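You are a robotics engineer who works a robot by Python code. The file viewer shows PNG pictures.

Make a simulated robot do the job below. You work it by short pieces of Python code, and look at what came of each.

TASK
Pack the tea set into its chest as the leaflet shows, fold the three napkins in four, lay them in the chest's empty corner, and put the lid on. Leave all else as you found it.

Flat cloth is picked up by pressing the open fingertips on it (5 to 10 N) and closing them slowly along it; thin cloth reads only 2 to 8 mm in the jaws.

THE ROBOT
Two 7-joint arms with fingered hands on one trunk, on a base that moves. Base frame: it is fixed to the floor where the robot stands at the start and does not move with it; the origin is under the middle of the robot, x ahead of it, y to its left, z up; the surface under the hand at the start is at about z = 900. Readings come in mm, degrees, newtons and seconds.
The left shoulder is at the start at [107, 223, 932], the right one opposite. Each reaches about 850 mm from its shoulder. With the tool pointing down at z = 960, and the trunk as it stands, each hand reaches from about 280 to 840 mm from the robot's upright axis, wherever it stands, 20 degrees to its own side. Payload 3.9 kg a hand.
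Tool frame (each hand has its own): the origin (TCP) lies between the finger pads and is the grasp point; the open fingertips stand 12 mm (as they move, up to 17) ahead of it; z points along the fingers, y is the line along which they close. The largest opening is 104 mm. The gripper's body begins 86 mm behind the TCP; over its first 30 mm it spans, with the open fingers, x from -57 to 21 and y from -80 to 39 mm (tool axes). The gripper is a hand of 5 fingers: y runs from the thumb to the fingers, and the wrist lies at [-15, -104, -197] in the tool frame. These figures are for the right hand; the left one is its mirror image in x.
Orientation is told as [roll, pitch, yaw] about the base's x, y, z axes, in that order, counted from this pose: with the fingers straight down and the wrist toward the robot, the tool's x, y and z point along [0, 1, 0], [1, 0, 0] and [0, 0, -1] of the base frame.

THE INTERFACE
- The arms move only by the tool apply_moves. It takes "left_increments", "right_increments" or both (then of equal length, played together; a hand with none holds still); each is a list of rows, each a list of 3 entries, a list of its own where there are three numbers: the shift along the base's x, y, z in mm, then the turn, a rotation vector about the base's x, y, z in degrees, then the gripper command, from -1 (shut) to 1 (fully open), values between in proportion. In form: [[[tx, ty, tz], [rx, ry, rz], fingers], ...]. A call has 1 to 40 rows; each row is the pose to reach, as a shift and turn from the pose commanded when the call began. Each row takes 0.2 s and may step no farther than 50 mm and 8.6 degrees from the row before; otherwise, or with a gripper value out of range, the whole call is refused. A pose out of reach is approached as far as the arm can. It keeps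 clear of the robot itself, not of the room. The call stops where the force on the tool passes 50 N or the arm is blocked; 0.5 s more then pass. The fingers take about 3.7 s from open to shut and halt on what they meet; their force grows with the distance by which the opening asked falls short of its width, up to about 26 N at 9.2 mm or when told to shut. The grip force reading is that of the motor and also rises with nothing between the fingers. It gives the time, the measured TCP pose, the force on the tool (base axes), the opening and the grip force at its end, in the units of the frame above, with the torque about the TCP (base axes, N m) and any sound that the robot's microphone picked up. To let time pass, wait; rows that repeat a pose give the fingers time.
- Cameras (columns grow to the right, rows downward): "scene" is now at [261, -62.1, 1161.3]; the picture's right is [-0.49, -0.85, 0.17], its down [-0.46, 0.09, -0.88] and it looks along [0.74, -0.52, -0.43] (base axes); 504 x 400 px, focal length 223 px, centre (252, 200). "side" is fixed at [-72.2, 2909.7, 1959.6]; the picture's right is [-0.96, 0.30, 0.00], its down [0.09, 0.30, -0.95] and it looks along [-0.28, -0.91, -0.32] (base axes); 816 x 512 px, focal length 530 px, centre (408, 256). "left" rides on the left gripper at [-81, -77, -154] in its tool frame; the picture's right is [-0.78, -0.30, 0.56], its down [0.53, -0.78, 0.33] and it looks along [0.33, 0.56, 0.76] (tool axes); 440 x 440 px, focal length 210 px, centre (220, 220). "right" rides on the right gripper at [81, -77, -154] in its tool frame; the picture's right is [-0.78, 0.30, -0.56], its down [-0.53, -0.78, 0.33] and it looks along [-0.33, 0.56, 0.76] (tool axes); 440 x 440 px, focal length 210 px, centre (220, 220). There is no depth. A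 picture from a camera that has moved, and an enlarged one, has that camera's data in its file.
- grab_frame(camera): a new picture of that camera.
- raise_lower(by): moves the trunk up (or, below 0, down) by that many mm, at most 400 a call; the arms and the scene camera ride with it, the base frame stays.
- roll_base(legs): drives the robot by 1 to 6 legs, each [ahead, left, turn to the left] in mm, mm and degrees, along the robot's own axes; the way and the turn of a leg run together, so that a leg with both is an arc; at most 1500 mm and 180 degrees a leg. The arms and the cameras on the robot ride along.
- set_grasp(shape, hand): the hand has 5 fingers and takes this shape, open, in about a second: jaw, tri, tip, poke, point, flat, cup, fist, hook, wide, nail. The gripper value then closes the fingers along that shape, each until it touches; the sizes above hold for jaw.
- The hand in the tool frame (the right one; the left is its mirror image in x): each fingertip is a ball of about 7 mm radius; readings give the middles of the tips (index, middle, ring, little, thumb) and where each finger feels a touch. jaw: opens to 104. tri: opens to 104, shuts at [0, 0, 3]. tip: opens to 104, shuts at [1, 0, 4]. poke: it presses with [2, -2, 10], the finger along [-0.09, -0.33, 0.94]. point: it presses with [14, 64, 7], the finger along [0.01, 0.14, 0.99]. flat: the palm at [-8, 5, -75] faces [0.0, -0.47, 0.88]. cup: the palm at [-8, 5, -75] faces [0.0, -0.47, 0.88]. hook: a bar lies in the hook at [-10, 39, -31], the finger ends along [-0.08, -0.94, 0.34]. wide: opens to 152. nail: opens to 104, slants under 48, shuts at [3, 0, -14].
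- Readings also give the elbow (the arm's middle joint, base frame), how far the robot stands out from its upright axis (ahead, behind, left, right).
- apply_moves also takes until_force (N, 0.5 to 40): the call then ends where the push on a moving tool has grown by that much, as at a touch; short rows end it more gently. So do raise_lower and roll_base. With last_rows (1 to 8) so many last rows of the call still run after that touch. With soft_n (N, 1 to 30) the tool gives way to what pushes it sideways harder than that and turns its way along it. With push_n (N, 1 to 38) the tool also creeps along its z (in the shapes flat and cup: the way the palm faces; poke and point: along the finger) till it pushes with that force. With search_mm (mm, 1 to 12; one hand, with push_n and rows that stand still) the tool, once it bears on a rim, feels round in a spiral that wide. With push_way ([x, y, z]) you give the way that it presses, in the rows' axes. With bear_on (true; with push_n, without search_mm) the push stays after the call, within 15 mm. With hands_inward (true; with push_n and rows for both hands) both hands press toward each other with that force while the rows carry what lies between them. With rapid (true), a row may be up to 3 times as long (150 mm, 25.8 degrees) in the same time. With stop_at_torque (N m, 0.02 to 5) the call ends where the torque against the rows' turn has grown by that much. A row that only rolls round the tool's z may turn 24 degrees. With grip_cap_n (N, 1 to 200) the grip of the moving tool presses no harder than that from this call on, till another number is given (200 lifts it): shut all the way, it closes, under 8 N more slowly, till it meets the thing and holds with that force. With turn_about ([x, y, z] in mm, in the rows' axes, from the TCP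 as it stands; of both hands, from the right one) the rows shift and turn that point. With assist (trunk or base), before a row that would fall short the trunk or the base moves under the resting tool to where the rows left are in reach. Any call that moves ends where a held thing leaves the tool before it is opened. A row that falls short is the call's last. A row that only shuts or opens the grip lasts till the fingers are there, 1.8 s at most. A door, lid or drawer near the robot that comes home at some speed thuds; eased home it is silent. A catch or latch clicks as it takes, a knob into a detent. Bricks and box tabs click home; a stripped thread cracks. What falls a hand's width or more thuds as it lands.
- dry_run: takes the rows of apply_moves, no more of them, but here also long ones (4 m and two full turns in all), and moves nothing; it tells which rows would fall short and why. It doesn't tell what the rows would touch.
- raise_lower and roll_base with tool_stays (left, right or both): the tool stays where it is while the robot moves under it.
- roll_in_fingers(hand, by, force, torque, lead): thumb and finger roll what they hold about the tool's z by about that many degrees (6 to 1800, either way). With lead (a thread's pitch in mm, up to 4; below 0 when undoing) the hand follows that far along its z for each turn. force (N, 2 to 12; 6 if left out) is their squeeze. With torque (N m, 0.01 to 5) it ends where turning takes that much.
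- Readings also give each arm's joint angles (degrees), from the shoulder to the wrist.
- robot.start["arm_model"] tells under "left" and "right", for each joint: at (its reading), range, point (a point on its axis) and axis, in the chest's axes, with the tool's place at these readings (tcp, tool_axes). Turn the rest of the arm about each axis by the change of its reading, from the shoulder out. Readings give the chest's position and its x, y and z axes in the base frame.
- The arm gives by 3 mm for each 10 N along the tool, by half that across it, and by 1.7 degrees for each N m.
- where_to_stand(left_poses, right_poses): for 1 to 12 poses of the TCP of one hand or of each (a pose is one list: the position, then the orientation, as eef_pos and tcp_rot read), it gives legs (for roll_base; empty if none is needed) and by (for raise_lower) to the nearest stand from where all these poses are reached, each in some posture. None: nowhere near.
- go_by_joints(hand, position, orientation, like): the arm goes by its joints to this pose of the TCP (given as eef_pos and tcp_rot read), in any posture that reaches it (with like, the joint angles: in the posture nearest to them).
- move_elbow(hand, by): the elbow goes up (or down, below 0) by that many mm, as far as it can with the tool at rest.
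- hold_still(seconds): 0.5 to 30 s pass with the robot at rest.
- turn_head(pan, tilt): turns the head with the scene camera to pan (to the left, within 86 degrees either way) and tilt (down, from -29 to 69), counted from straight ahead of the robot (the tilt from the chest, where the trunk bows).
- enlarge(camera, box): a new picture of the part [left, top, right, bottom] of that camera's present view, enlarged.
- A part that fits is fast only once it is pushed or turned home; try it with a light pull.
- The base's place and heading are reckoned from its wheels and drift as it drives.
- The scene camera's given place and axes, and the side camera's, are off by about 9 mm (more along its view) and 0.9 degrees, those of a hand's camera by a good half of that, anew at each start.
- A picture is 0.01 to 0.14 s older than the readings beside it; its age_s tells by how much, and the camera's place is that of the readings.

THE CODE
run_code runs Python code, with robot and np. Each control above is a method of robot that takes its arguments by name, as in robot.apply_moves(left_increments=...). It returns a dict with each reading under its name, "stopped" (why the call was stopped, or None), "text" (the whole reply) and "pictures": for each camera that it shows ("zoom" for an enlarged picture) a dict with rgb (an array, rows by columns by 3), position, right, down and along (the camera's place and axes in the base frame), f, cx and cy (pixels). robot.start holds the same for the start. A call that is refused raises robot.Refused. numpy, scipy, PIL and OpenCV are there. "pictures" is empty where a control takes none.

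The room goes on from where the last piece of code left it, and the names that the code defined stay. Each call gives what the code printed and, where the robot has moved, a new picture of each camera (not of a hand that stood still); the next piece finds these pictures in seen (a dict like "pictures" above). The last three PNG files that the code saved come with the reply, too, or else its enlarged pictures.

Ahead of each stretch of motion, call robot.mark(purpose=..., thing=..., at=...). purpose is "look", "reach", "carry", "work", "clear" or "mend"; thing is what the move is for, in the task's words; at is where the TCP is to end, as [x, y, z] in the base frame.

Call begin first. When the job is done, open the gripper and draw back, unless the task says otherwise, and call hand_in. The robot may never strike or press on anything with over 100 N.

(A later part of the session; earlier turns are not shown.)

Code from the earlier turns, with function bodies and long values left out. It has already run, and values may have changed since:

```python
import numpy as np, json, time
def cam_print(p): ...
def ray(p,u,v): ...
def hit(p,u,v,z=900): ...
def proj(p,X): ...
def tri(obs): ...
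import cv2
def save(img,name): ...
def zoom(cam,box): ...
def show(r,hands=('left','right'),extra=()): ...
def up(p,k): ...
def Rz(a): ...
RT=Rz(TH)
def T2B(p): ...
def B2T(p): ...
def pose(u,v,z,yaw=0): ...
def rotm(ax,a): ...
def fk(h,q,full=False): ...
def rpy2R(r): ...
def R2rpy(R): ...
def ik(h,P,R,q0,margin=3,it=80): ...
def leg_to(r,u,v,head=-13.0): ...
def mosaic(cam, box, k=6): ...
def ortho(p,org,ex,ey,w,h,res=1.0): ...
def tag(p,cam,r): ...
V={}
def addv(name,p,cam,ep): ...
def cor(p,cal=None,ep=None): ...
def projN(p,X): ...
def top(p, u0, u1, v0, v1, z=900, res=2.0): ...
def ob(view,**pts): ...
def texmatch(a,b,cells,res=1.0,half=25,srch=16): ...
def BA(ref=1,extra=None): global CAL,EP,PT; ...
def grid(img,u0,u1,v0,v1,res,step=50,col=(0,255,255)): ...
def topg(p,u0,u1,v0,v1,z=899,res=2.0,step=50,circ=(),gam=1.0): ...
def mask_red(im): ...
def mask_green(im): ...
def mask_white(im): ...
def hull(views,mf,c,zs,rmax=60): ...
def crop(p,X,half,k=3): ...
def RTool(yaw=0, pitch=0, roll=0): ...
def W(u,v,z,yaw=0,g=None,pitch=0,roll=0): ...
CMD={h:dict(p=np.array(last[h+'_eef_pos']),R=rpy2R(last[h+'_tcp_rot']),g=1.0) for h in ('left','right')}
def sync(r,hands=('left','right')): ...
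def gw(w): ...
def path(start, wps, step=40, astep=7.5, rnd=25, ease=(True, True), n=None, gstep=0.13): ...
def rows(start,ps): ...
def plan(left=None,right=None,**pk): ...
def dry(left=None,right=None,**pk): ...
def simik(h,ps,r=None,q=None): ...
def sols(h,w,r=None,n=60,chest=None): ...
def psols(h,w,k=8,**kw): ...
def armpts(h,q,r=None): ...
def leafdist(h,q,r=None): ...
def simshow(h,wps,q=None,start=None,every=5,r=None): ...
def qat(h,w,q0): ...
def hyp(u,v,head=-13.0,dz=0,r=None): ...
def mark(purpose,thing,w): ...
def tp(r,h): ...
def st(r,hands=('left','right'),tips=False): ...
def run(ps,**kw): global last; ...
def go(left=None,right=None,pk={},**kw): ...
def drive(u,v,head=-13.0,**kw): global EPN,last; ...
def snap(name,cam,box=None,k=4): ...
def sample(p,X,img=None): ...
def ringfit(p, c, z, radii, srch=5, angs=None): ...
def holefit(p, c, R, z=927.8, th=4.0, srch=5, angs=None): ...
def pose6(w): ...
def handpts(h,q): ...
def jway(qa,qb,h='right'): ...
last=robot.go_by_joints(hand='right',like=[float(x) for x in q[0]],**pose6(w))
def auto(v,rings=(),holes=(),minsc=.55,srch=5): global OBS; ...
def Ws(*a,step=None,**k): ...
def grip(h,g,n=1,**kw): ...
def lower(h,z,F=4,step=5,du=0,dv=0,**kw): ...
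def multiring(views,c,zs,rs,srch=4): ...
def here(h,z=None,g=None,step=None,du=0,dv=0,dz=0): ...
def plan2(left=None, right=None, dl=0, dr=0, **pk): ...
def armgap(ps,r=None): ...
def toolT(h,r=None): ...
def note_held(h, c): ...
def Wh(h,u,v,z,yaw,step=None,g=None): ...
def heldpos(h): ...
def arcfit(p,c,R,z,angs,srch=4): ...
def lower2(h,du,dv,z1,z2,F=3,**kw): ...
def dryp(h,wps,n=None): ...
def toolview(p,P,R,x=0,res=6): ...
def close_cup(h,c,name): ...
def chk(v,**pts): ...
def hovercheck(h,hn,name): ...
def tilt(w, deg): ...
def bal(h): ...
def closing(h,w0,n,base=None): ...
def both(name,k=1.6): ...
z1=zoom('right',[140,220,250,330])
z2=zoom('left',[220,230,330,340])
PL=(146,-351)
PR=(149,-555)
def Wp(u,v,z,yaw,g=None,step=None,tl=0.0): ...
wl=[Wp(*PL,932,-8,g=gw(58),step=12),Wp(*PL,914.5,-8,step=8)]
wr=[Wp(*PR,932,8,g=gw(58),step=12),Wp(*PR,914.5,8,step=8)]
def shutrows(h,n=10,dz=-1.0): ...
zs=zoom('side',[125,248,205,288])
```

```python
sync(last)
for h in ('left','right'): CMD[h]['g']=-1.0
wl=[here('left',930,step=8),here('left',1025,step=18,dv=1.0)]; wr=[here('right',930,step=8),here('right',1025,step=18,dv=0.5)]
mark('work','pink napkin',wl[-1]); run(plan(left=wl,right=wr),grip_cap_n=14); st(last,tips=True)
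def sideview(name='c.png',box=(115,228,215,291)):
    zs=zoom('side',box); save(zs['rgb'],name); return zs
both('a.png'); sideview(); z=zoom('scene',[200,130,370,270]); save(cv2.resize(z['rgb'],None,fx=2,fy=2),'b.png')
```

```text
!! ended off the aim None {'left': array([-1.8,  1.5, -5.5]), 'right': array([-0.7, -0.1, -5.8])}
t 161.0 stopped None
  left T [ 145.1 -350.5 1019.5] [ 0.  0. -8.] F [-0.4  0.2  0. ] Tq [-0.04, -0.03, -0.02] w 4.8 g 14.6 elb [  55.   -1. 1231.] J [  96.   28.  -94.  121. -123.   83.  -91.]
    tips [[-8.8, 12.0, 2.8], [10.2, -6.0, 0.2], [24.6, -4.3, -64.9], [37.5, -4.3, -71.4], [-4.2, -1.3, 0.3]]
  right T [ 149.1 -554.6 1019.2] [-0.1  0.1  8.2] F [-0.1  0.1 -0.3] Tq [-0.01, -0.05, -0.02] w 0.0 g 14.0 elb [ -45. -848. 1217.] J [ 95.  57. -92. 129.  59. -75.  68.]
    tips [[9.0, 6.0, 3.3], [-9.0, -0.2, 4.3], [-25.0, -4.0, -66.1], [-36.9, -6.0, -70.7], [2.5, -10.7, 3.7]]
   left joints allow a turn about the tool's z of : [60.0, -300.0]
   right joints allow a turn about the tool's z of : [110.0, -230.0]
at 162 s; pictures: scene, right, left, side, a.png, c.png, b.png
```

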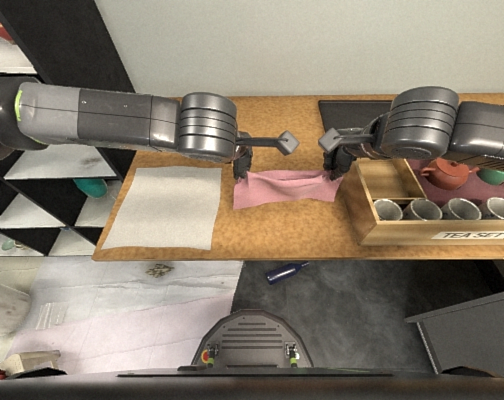

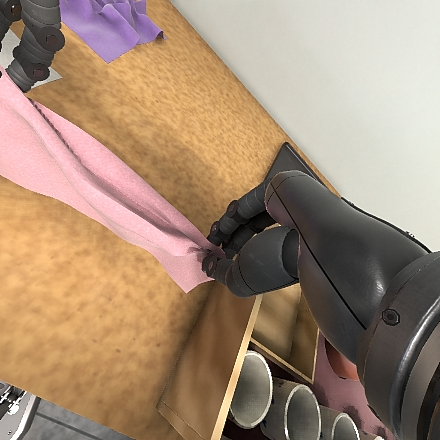

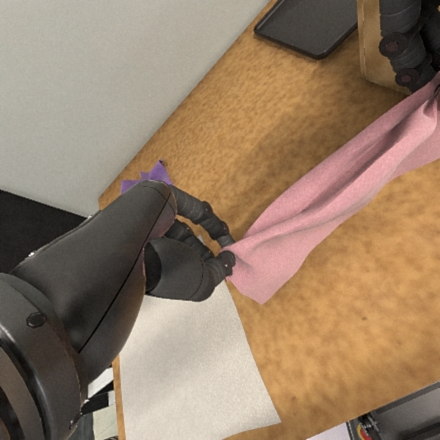

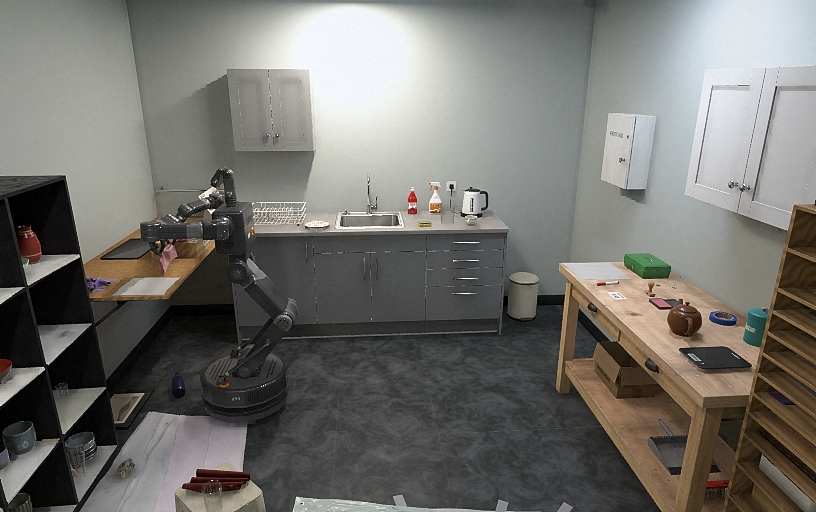

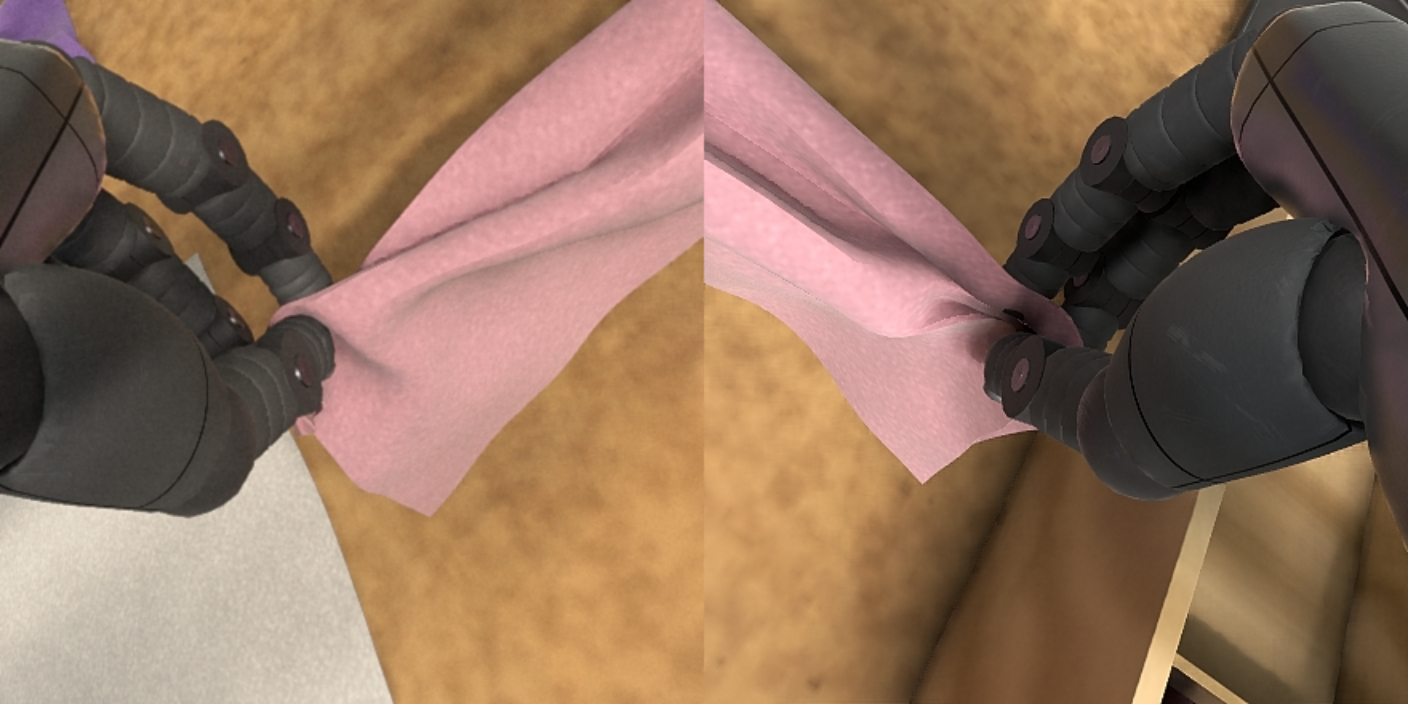

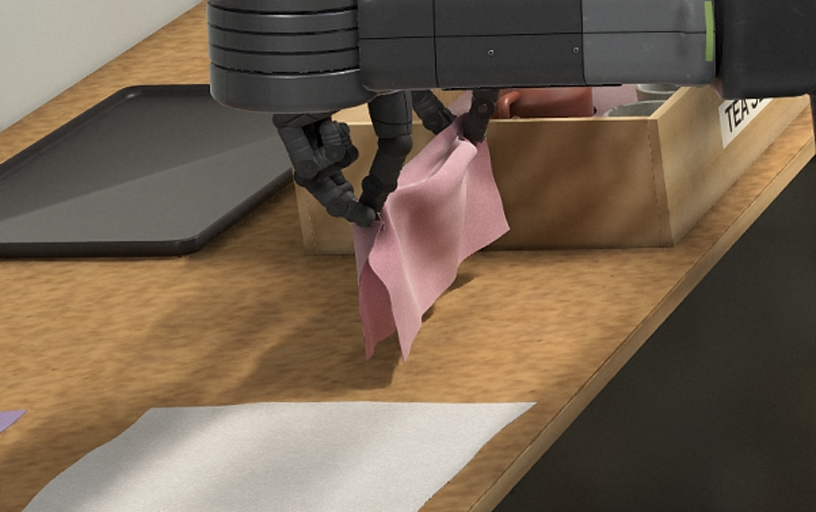

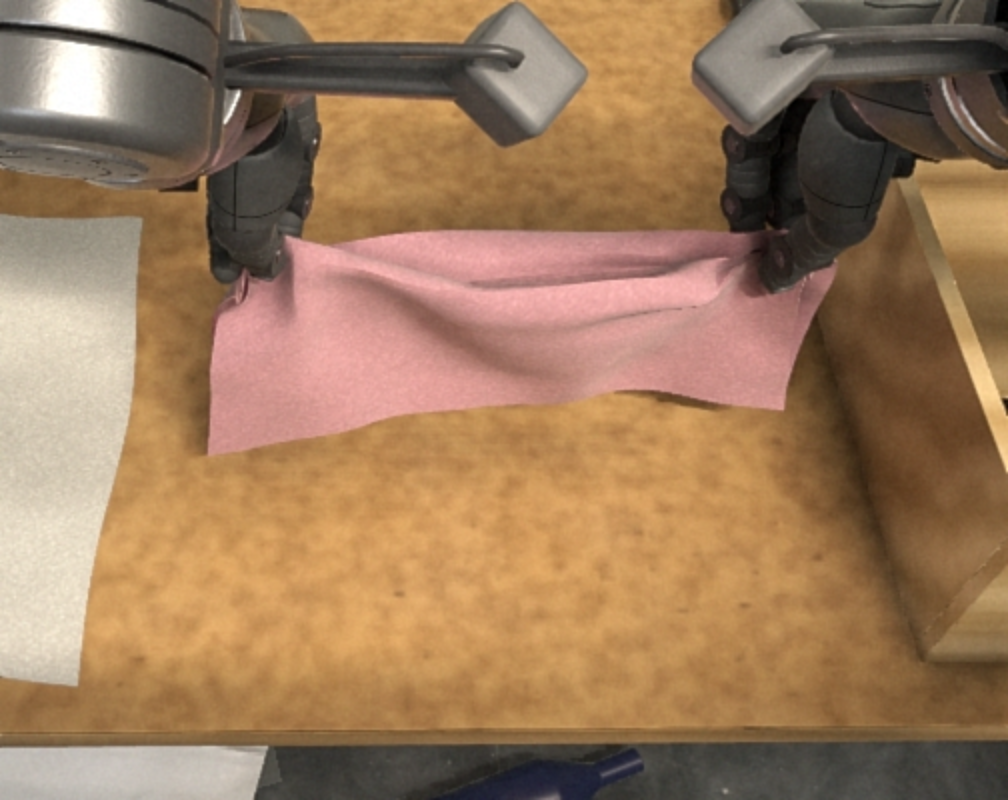

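```python
sync(last)
def lean(w,deg,axis=(0,1,0)):
    # turn about a table axis; about +v, deg>0 leans the hand's top away from the robot
    return dict(w,R=rotm(RT@np.array(axis,float),np.radians(deg))@w['R'])
def laypath(h,pts,dv=0):
    out=[]; n=len(pts)
    for i,(du,z,a,step) in enumerate(pts): out.append(lean(here(h,z,du=du,dv=dv*(i+1)/n,step=step),a))
    return out
pts=[(30,1004,5,16),(95,950,18,18),(140,922,25,16)]
wl=laypath('left',pts,12); wr=laypath('right',pts,12)
ps=plan(left=wl,right=wr); armgap(ps)
d=robot.dry_run(**{h+'_increments':rows(CMD[h],p) for h,p in ps.items()}); print(d['text'].split('\n')[0])
if 'every row' in d['text']:
    mark('work','pink napkin',wl[-1]); run(ps); st(last,tips=True)
    both('a.png'); sideview(); z=zoom('scene',[200,110,370,250]); save(cv2.resize(z['rgb'],None,fx=2,fy=2),'b.png')
```

```text
arm gap 21 {'left': 'err 0.3 leaf 845', 'right': 'err 0.4 leaf 462'}
every row is in reach
t 164.8 stopped None
  left T [ 284.6 -337.7  921.9] [-3.7 24.6 -8.7] F [-0.4  0.1 -0.1] Tq [-0.04, -0.05, 0.02] w 4.8 g 13.8 elb [  77.  -75. 1170.] J [  85.   14.  -92.   63.  -99.   72. -136.]
    tips [[-8.8, 12.0, 2.8], [10.2, -6.0, 0.2], [24.6, -4.3, -64.9], [37.5, -4.3, -71.4], [-4.2, -1.3, 0.3]]
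  right T [ 289.  -542.4  922.6] [ 3.9 24.7  9.3] F [-1.5 -0.5  0.4] Tq [0.0, -0.21, -0.01] w 0.0 g 13.8 elb [  51. -732. 1177.] J [ 86.  31. -93.  70.  83. -72.  34.]
    tips [[9.0, 6.4, 3.3], [-9.0, -0.2, 4.3], [-25.0, -4.0, -66.1], [-36.9, -6.0, -70.7], [2.5, -10.7, 3.7]]
   left joints allow a turn about the tool's z of : [30.0, -60.0]
   right joints allow a turn about the tool's z of : [90.0, -70.0]
at 165 s; pictures: scene, right, left, side, a.png, c.png, b.png
```

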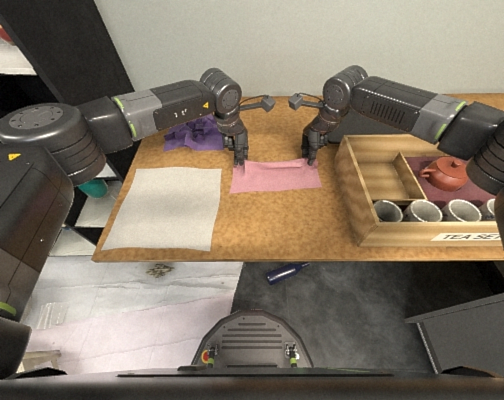

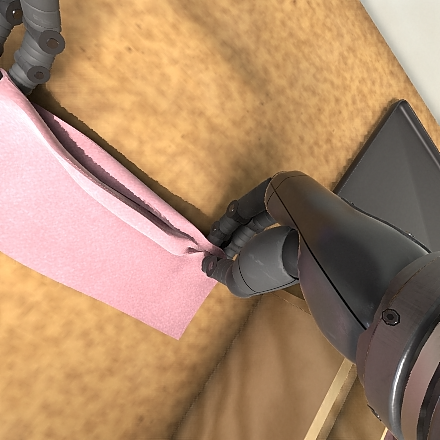

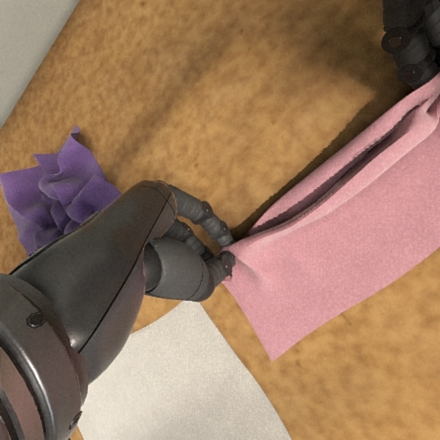

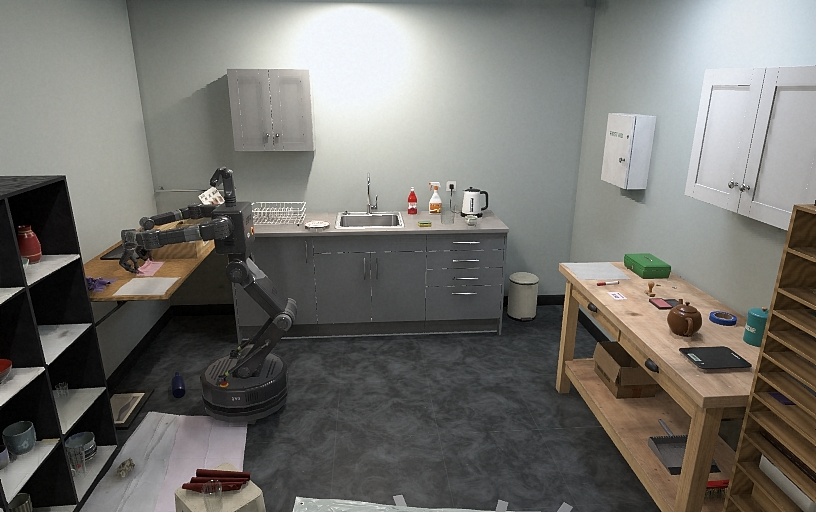

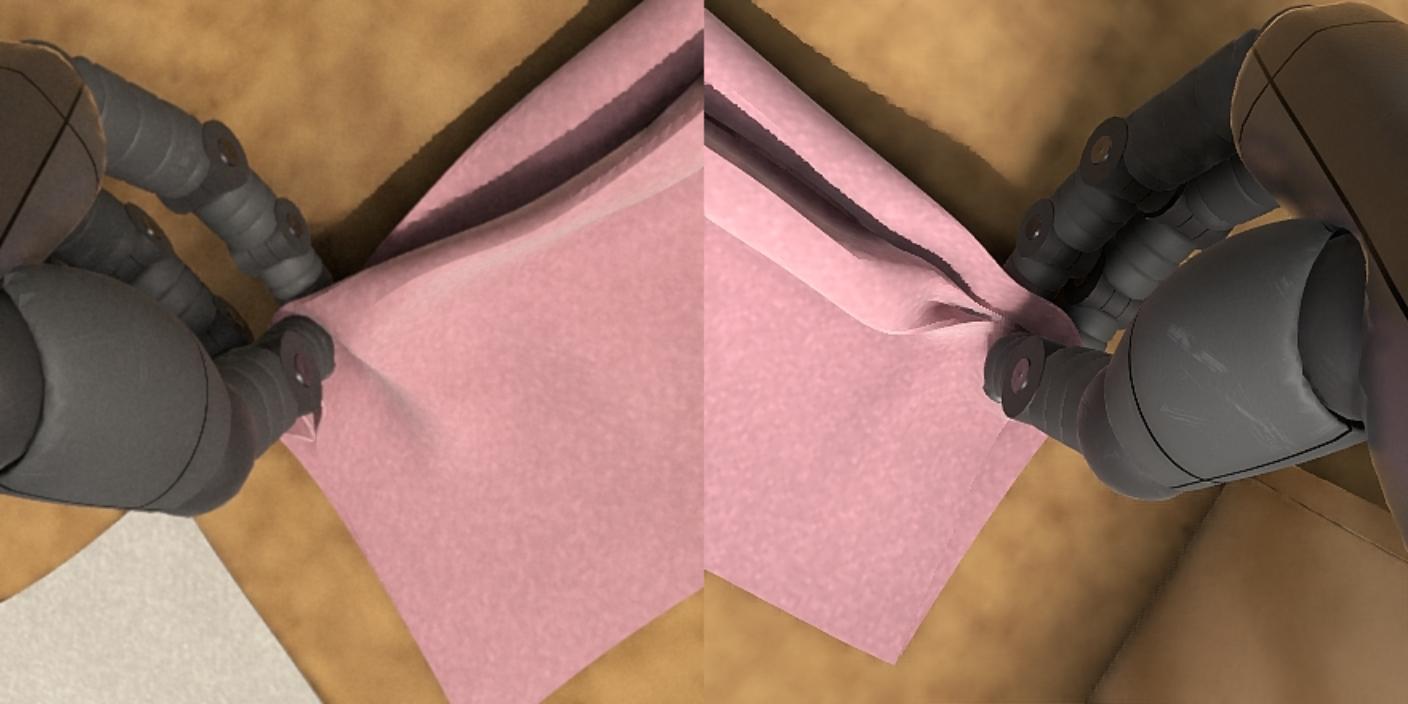

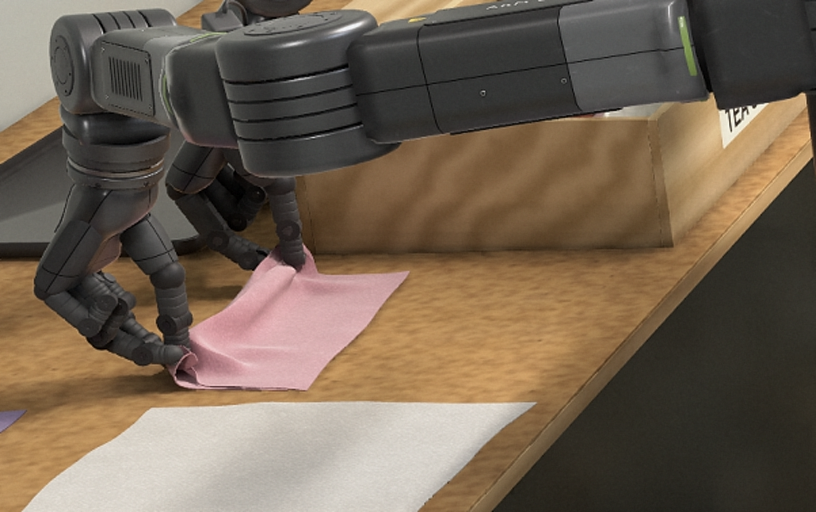

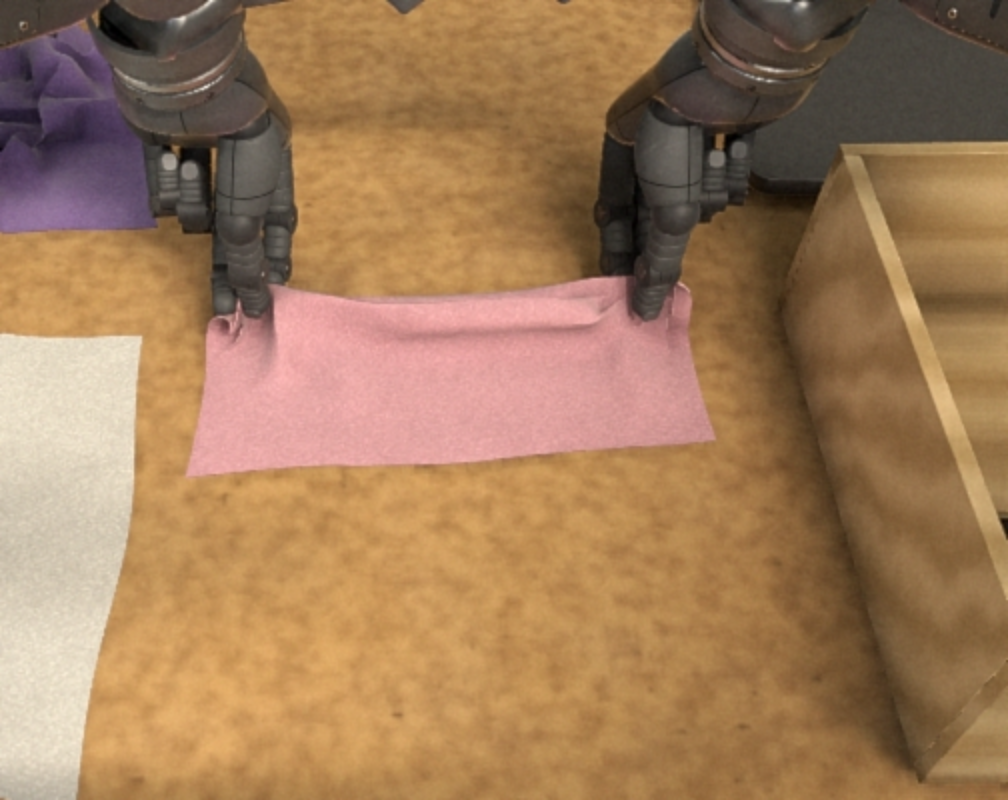

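```python
sync(last)
wl=[here('left',926,du=14,g=gw(40),step=8),here('left',965,du=32,g=gw(44),step=15)]; wr=[here('right',926,du=14,g=gw(40),step=8),here('right',965,du=32,g=gw(44),step=15)]
ps=plan(left=wl,right=wr,gstep=0.11,rnd=0)
for h in ps: ps[h][0]['g']=gw(14); ps[h][1]['g']=max(ps[h][1]['g'],gw(18)); ps[h][2]['g']=max(ps[h][2]['g'],gw(22))
print([round((w['g']+1)*52) for w in ps['left']])
mark('clear','pink napkin',wl[-1]); run(ps); st(last)
snap('S33','scene',[210,130,360,230],6); snap('L33','left',[170,20,440,440],3); snap('R33','right',[0,0,270,440],3)
sideview(); save(topg(V['S33'],150,350,-600,-280,900,4,step=20),'b.png'); save(np.hstack([V['L33']['rgb'],V['R33']['rgb'][:1260]]),'a.png')
```

```text
[14, 18, 22, 23, 28, 34, 39, 41, 43, 44]
t 167.3 stopped None
  left T [ 316.6 -337.6  965.4] [-3.7 24.9 -8.6] F [ 0.   0.  -0.1] Tq [0.0, 0.0, 0.0] w 42.3 g 0.1 elb [  82. -103. 1190.] J [  88.    9.  -90.   51.  -95.   76. -144.]
  right T [ 321.1 -541.9  964.8] [ 3.9 24.6  9.3] F [-0.9 -0.4  0.6] Tq [-0.02, -0.11, -0.03] w 42.8 g 0.0 elb [  64. -706. 1198.] J [ 90.  26. -92.  59.  87. -75.  27.]
   left joints allow a turn about the tool's z of : [20.0, -50.0]
   right joints allow a turn about the tool's z of : [80.0, -60.0]
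at 167 s; pictures: scene, right, left, side, c.png, b.png, a.png
```

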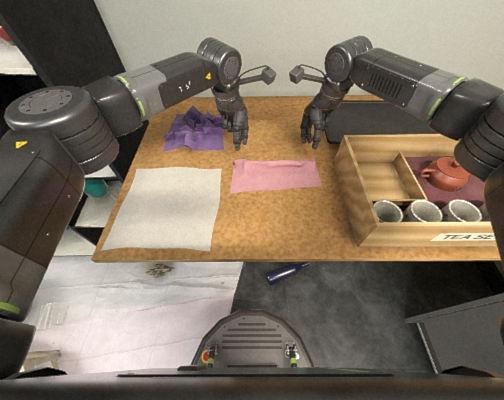

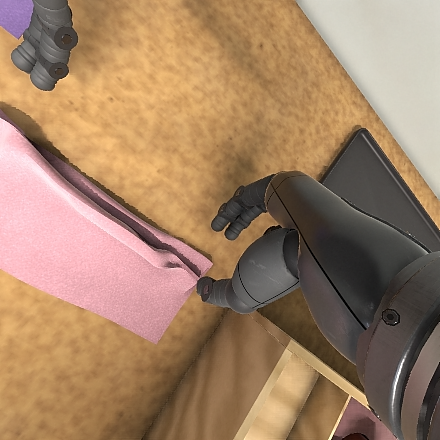

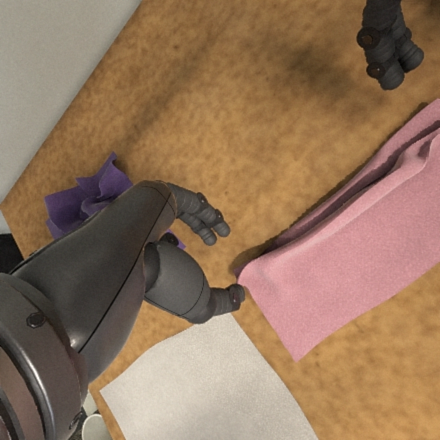

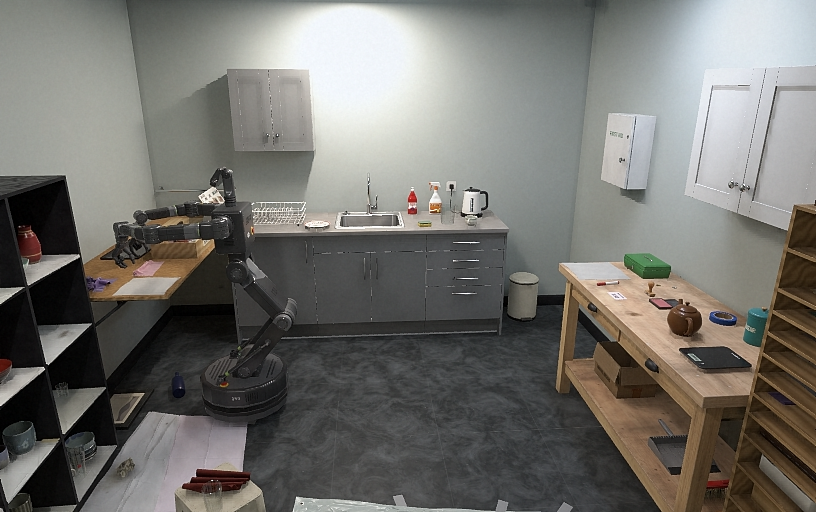

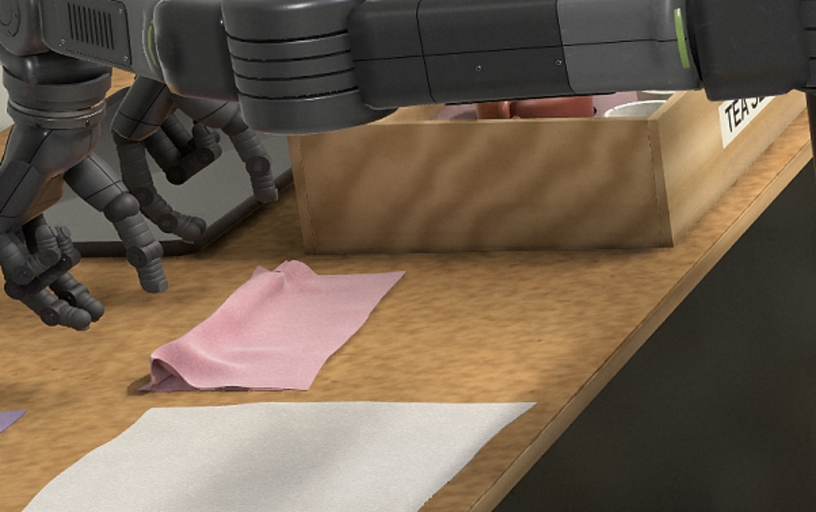

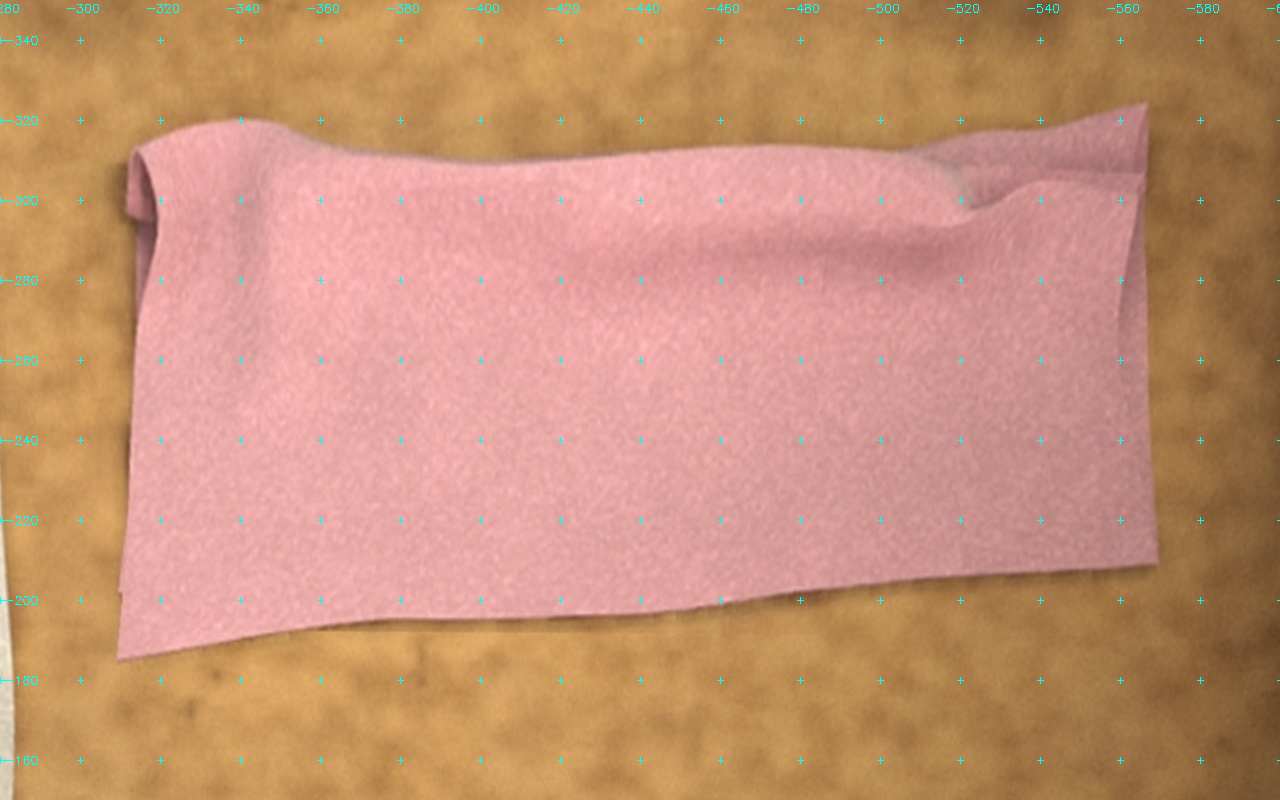

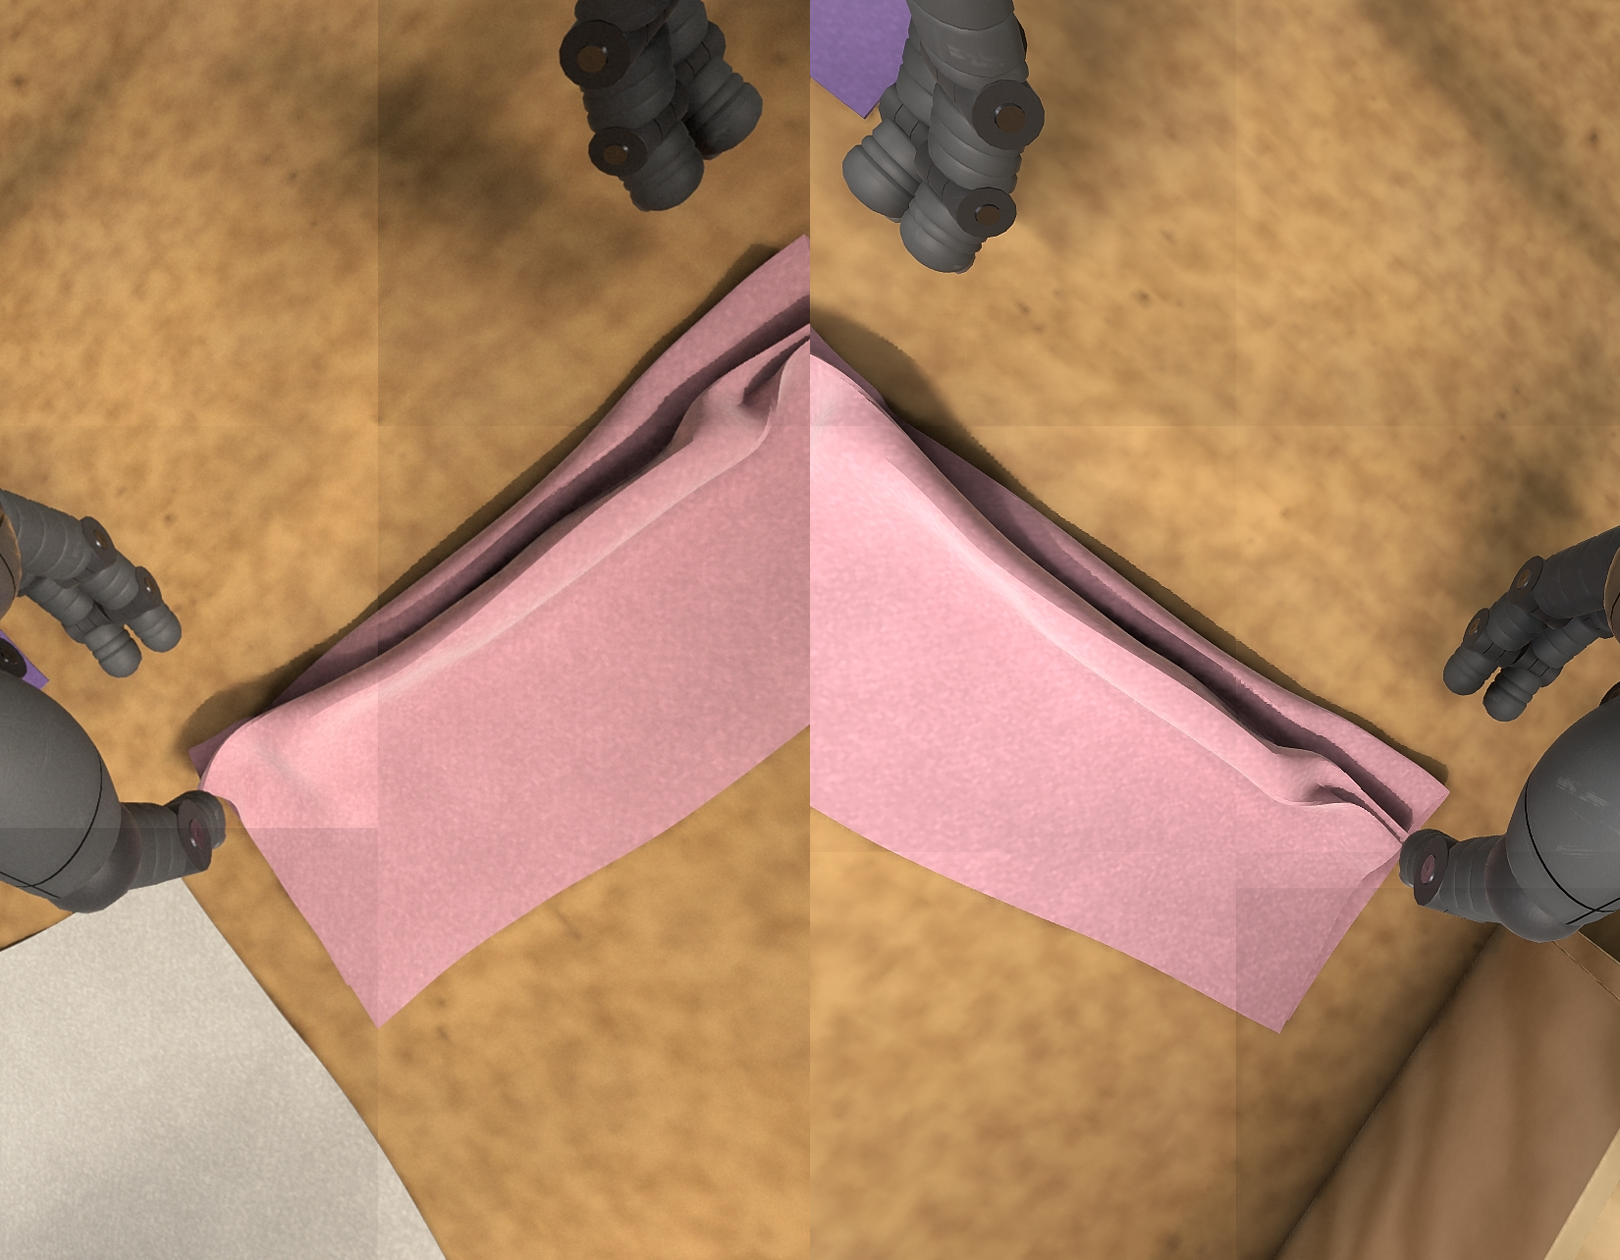

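```python
sync(last)
def tipoff(h,w=None):
    R=(w or CMD[h])['R']; T=np.array(last[h+'_fingertips']); return RT.T@R@((T[0]+T[1])/2)
def at_tips(h,u,v,z,step=None,base=None):
    b=dict(base or CMD[h]); o=tipoff(h,b); b['p']=T2B(np.array([u,v,z])-o); b['g']=None
    if step: b['step']=step
    return b
wl=[at_tips('left',268,-350,948),at_tips('left',258,-350,911,step=12)]; wr=[at_tips('right',272,-535,948),at_tips('right',262,-535,911,step=12)]
ps=plan(left=wl,right=wr); g=armgap(ps)
print([np.round(B2T(w['p'])) for w in (wl[-1],wr[-1])],[np.round(B2T(w['p']+w['R']@[s*81,-77,-154])) for w,s in ((wl[-1],-1),(wr[-1],1))])
```

```text
arm gap 11 {'left': 'err 0.3 leaf 845', 'right': 'err 0.3 leaf 498'}
[array([ 234., -346.,  927.]), array([ 238., -540.,  927.])] [array([ 220., -416., 1103.]), array([ 222., -471., 1103.])]
at 167 s; pictures: none, as the robot has not moved
```

```python
wl=[at_tips('left',268,-343,948),at_tips('left',258,-343,911,step=12)]; wr=[at_tips('right',272,-541,948),at_tips('right',262,-541,911,step=12)]
ps=plan(left=wl,right=wr); g=armgap(ps)
mark('mend','pink napkin',wl[-1]); run(ps); st(last)
ps={h:[dict(CMD[h])]*3+path(CMD[h],[here(h,du=-22,step=5)],rnd=0) for h in ('left','right')}
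run(ps,push_n=3,push_way=[0,0,-1]); st(last)
snap('S34','scene',[210,130,360,230],6); snap('L34','left',[170,20,440,440],3); snap('R34','right',[0,0,270,440],3)
sideview(); save(topg(V['S34'],150,350,-600,-280,900,4,step=20),'b.png'); save(np.hstack([V['L34']['rgb'],V['R34']['rgb'][:1260]]),'a.png')
```

```text
arm gap 22 {'left': 'err 0.3 leaf 852', 'right': 'err 0.3 leaf 496'}
t 169.5 stopped None
  left T [ 234.  -339.5  926.4] [-3.7 24.9 -8.6] F [-0.2 -0.  -0.2] Tq [0.0, -0.02, 0.01] w 42.3 g 0.0 elb [  70.  -43. 1175.] J [  86.   20.  -94.   79. -101.   73. -126.]
  right T [ 237.3 -545.9  926.7] [ 3.9 24.9  9.2] F [-0.9 -0.4  0.7] Tq [0.0, -0.12, -0.01] w 42.9 g 0.1 elb [  30. -769. 1185.] J [ 87.  38. -95.  86.  82. -72.  42.]
   left joints allow a turn about the tool's z of : [30.0, -90.0]
   right joints allow a turn about the tool's z of : [120.0, -100.0]
!! ended off the aim None {'left': array([ 2.7, -1.2, -2.8]), 'right': array([ 0.4,  0.6, -2.7])}
t 171.6 stopped None
  left T [ 214.3 -340.2  924. ] [-3.7 24.5 -8.6] F [ 0.7 -0.7  3.3] Tq [-0.05, -0.14, -0.02] w 42.6 g 0.0 elb [  66.  -34. 1174.] J [  85.   22.  -94.   85. -102.   73. -122.]
  right T [ 215.9 -545.2  924. ] [ 3.9 24.6  9.1] F [ 0.3 -0.   3.4] Tq [-0.03, -0.2, 0.0] w 43.0 g 0.0 elb [  21. -781. 1183.] J [ 86.  41. -95.  92.  80. -72.  46.]
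   left joints allow a turn about the tool's z of : [40.0, -100.0]
   right joints allow a turn about the tool's z of : [130.0, -110.0]
at 172 s; pictures: scene, right, left, side, c.png, b.png, a.png
```

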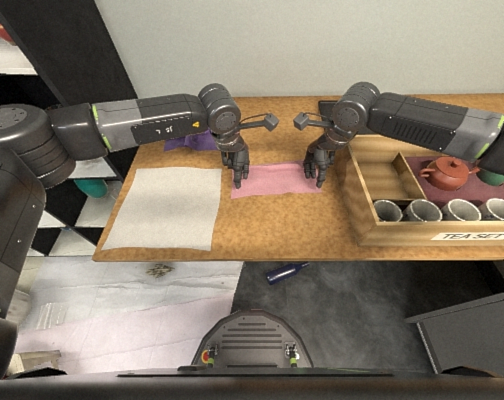

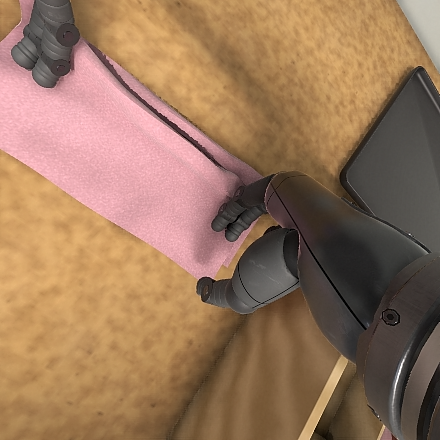

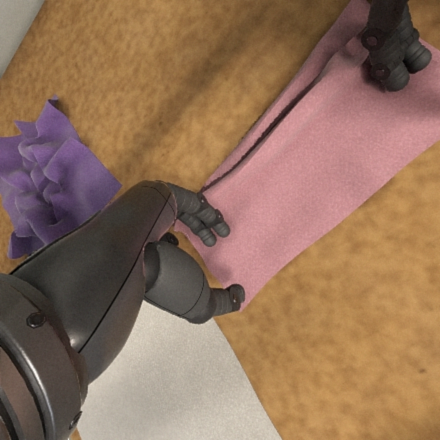

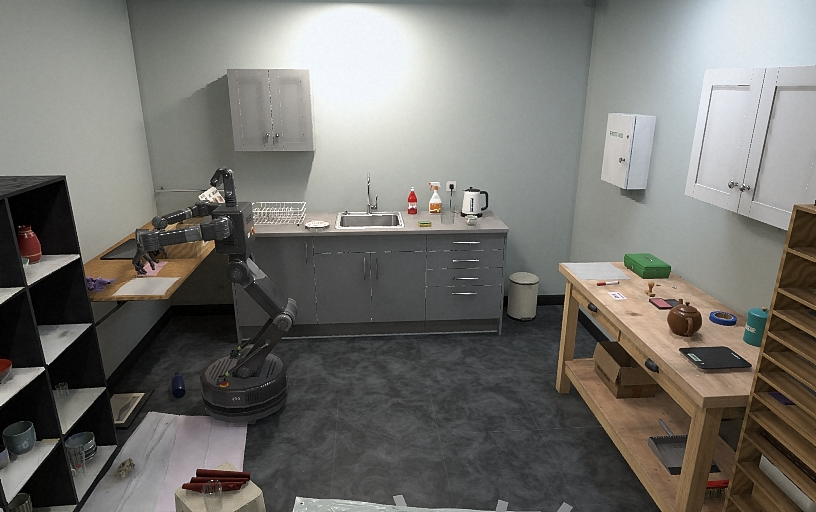

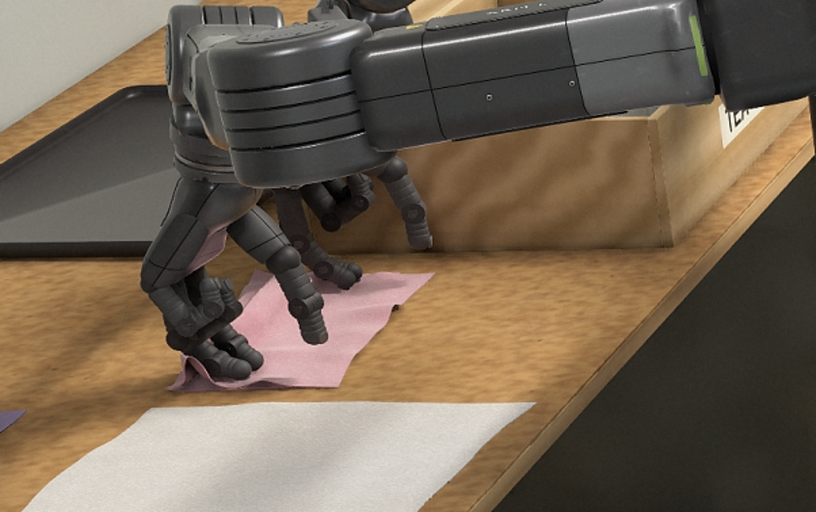

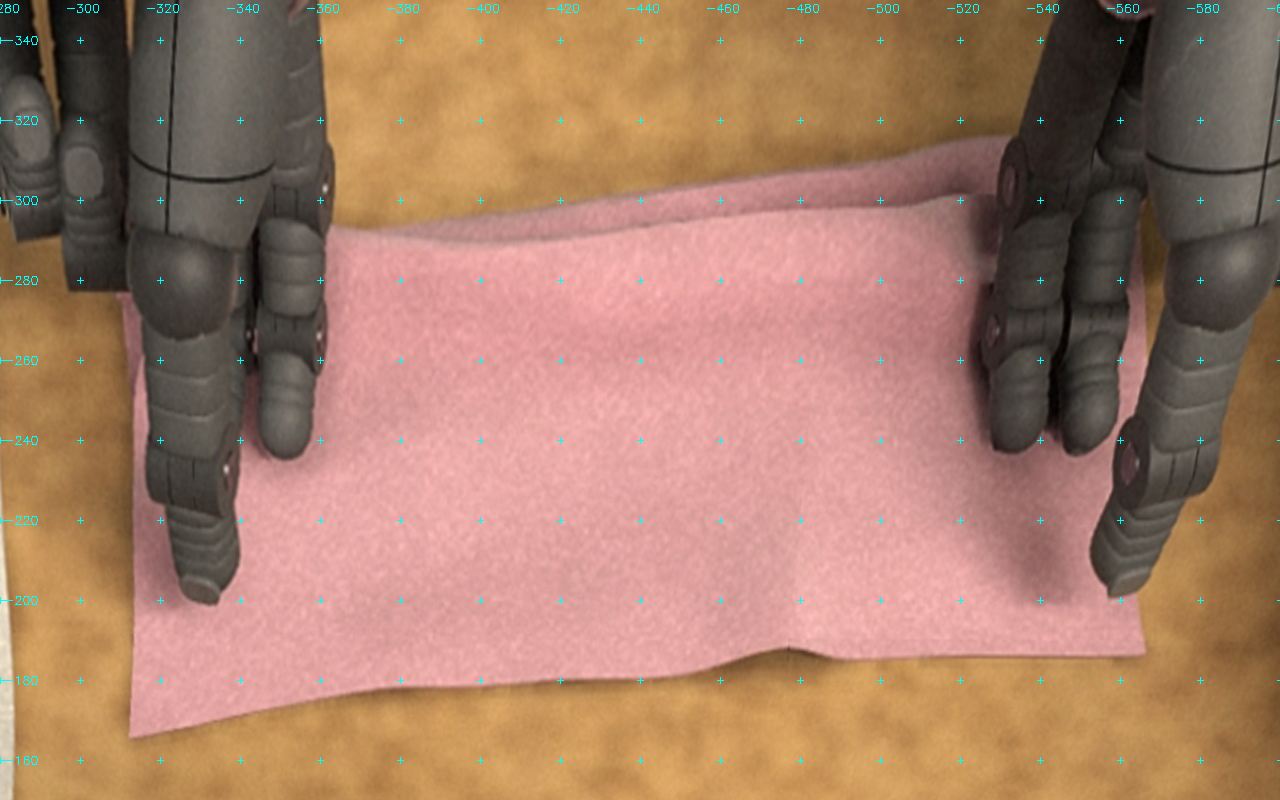

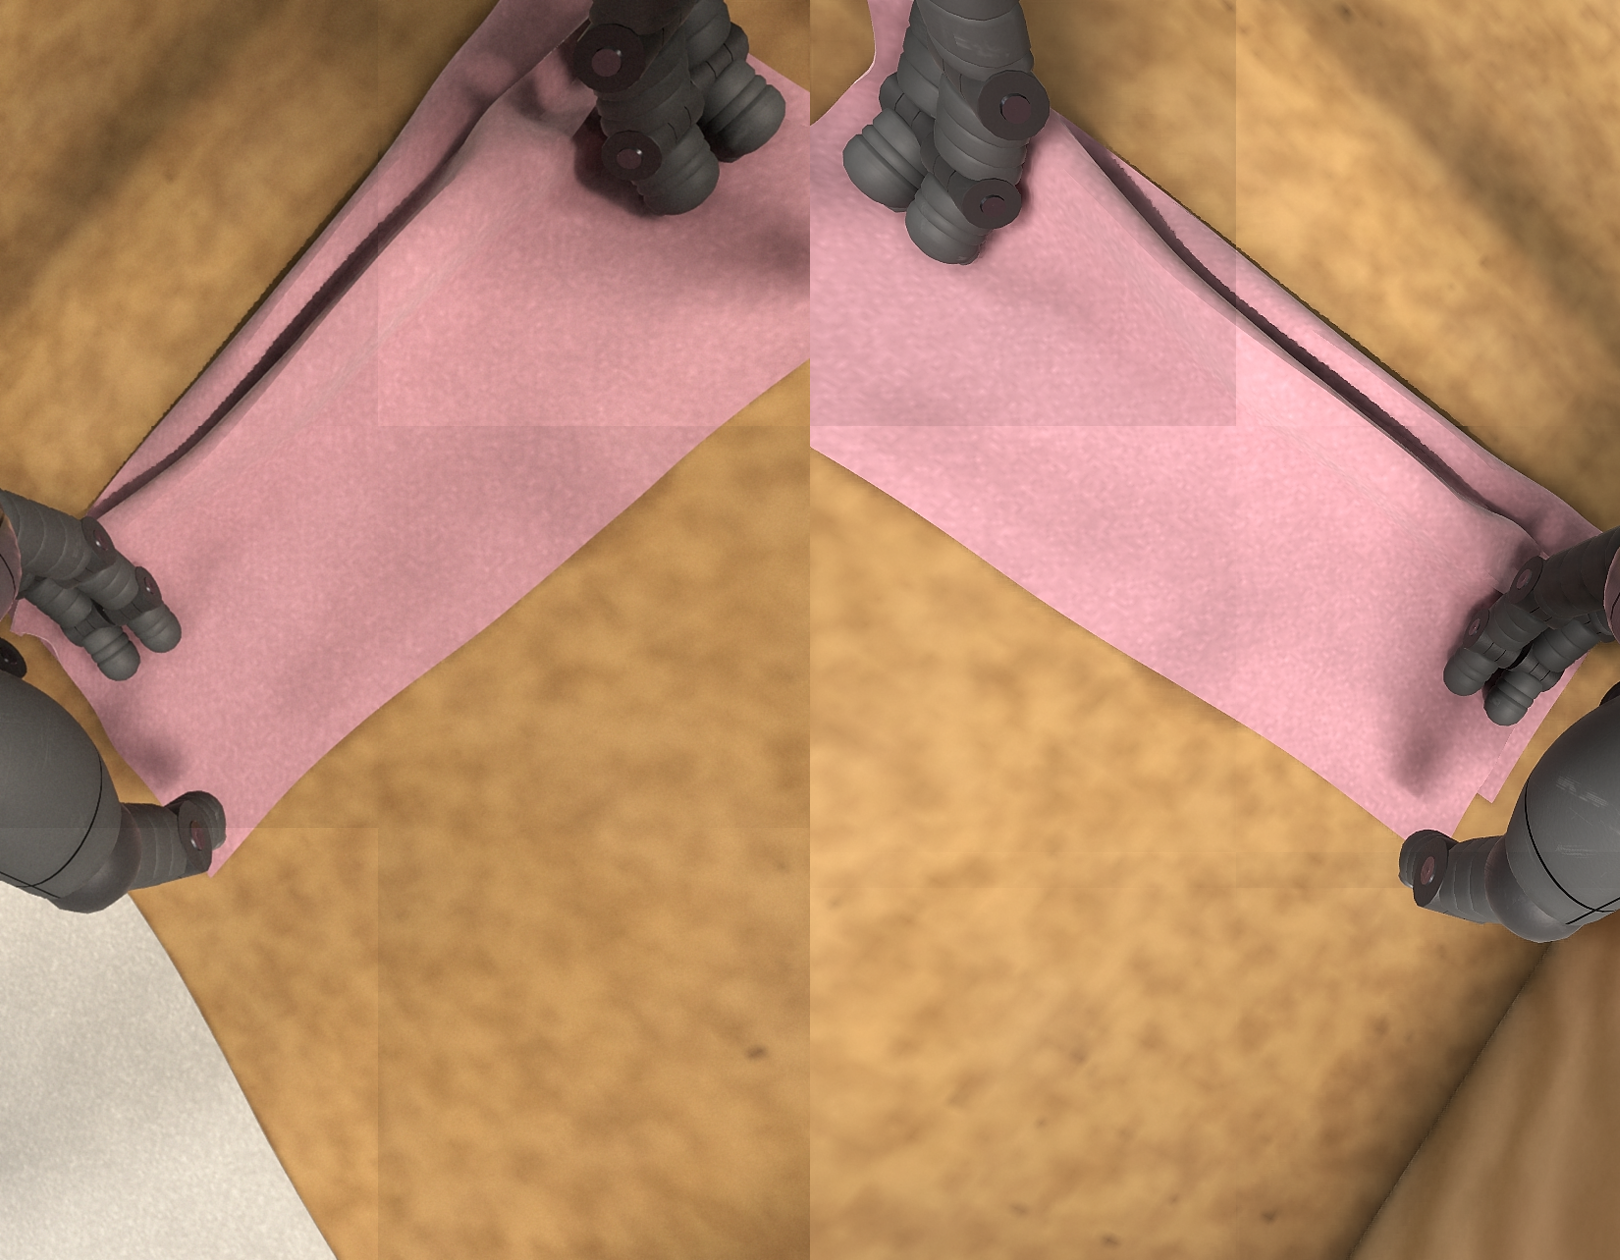

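```python
import inspect
st(last,('left','right'),True)
snap('sc','scene',None,1) if False else None
```

```text
t 171.6 stopped None
  left T [ 214.3 -340.2  924. ] [-3.7 24.5 -8.6] F [ 0.7 -0.7  3.3] Tq [-0.05, -0.14, -0.02] w 42.6 g 0.0 elb [  66.  -34. 1174.] J [  85.   22.  -94.   85. -102.   73. -122.]
    tips [[-9.0, 29.4, 3.9], [8.9, 28.7, 4.1], [25.2, -6.9, -55.6], [37.5, -8.7, -62.5], [-0.3, -29.8, 3.6]]
  right T [ 215.9 -545.2  924. ] [ 3.9 24.6  9.1] F [ 0.3 -0.   3.4] Tq [-0.03, -0.2, 0.0] w 43.0 g 0.0 elb [  21. -781. 1183.] J [ 86.  41. -95.  92.  80. -72.  46.]
    tips [[8.6, 29.2, 4.2], [-9.4, 28.1, 3.7], [-25.3, -8.0, -54.4], [-35.8, -8.5, -62.0], [-1.1, -29.6, 2.9]]
   left joints allow a turn about the tool's z of : [40.0, -100.0]
   right joints allow a turn about the tool's z of : [130.0, -110.0]
at 172 s; pictures: none, as the robot has not moved
```

```python
a=robot.grab_frame(camera='scene')['pictures']['scene']
from PIL import Image
Image.fromarray(a['rgb']).resize((1008,800),Image.LANCZOS).save('a.png')
l=robot.grab_frame(camera='left')['pictures']['left']; r_=robot.grab_frame(camera='right')['pictures']['right']
Image.fromarray(np.hstack([l['rgb'],r_['rgb']])).resize((1584,792),Image.LANCZOS).save('b.png')
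sideview('c.png')
```

```text
at 172 s; pictures: a.png, b.png, c.png
```

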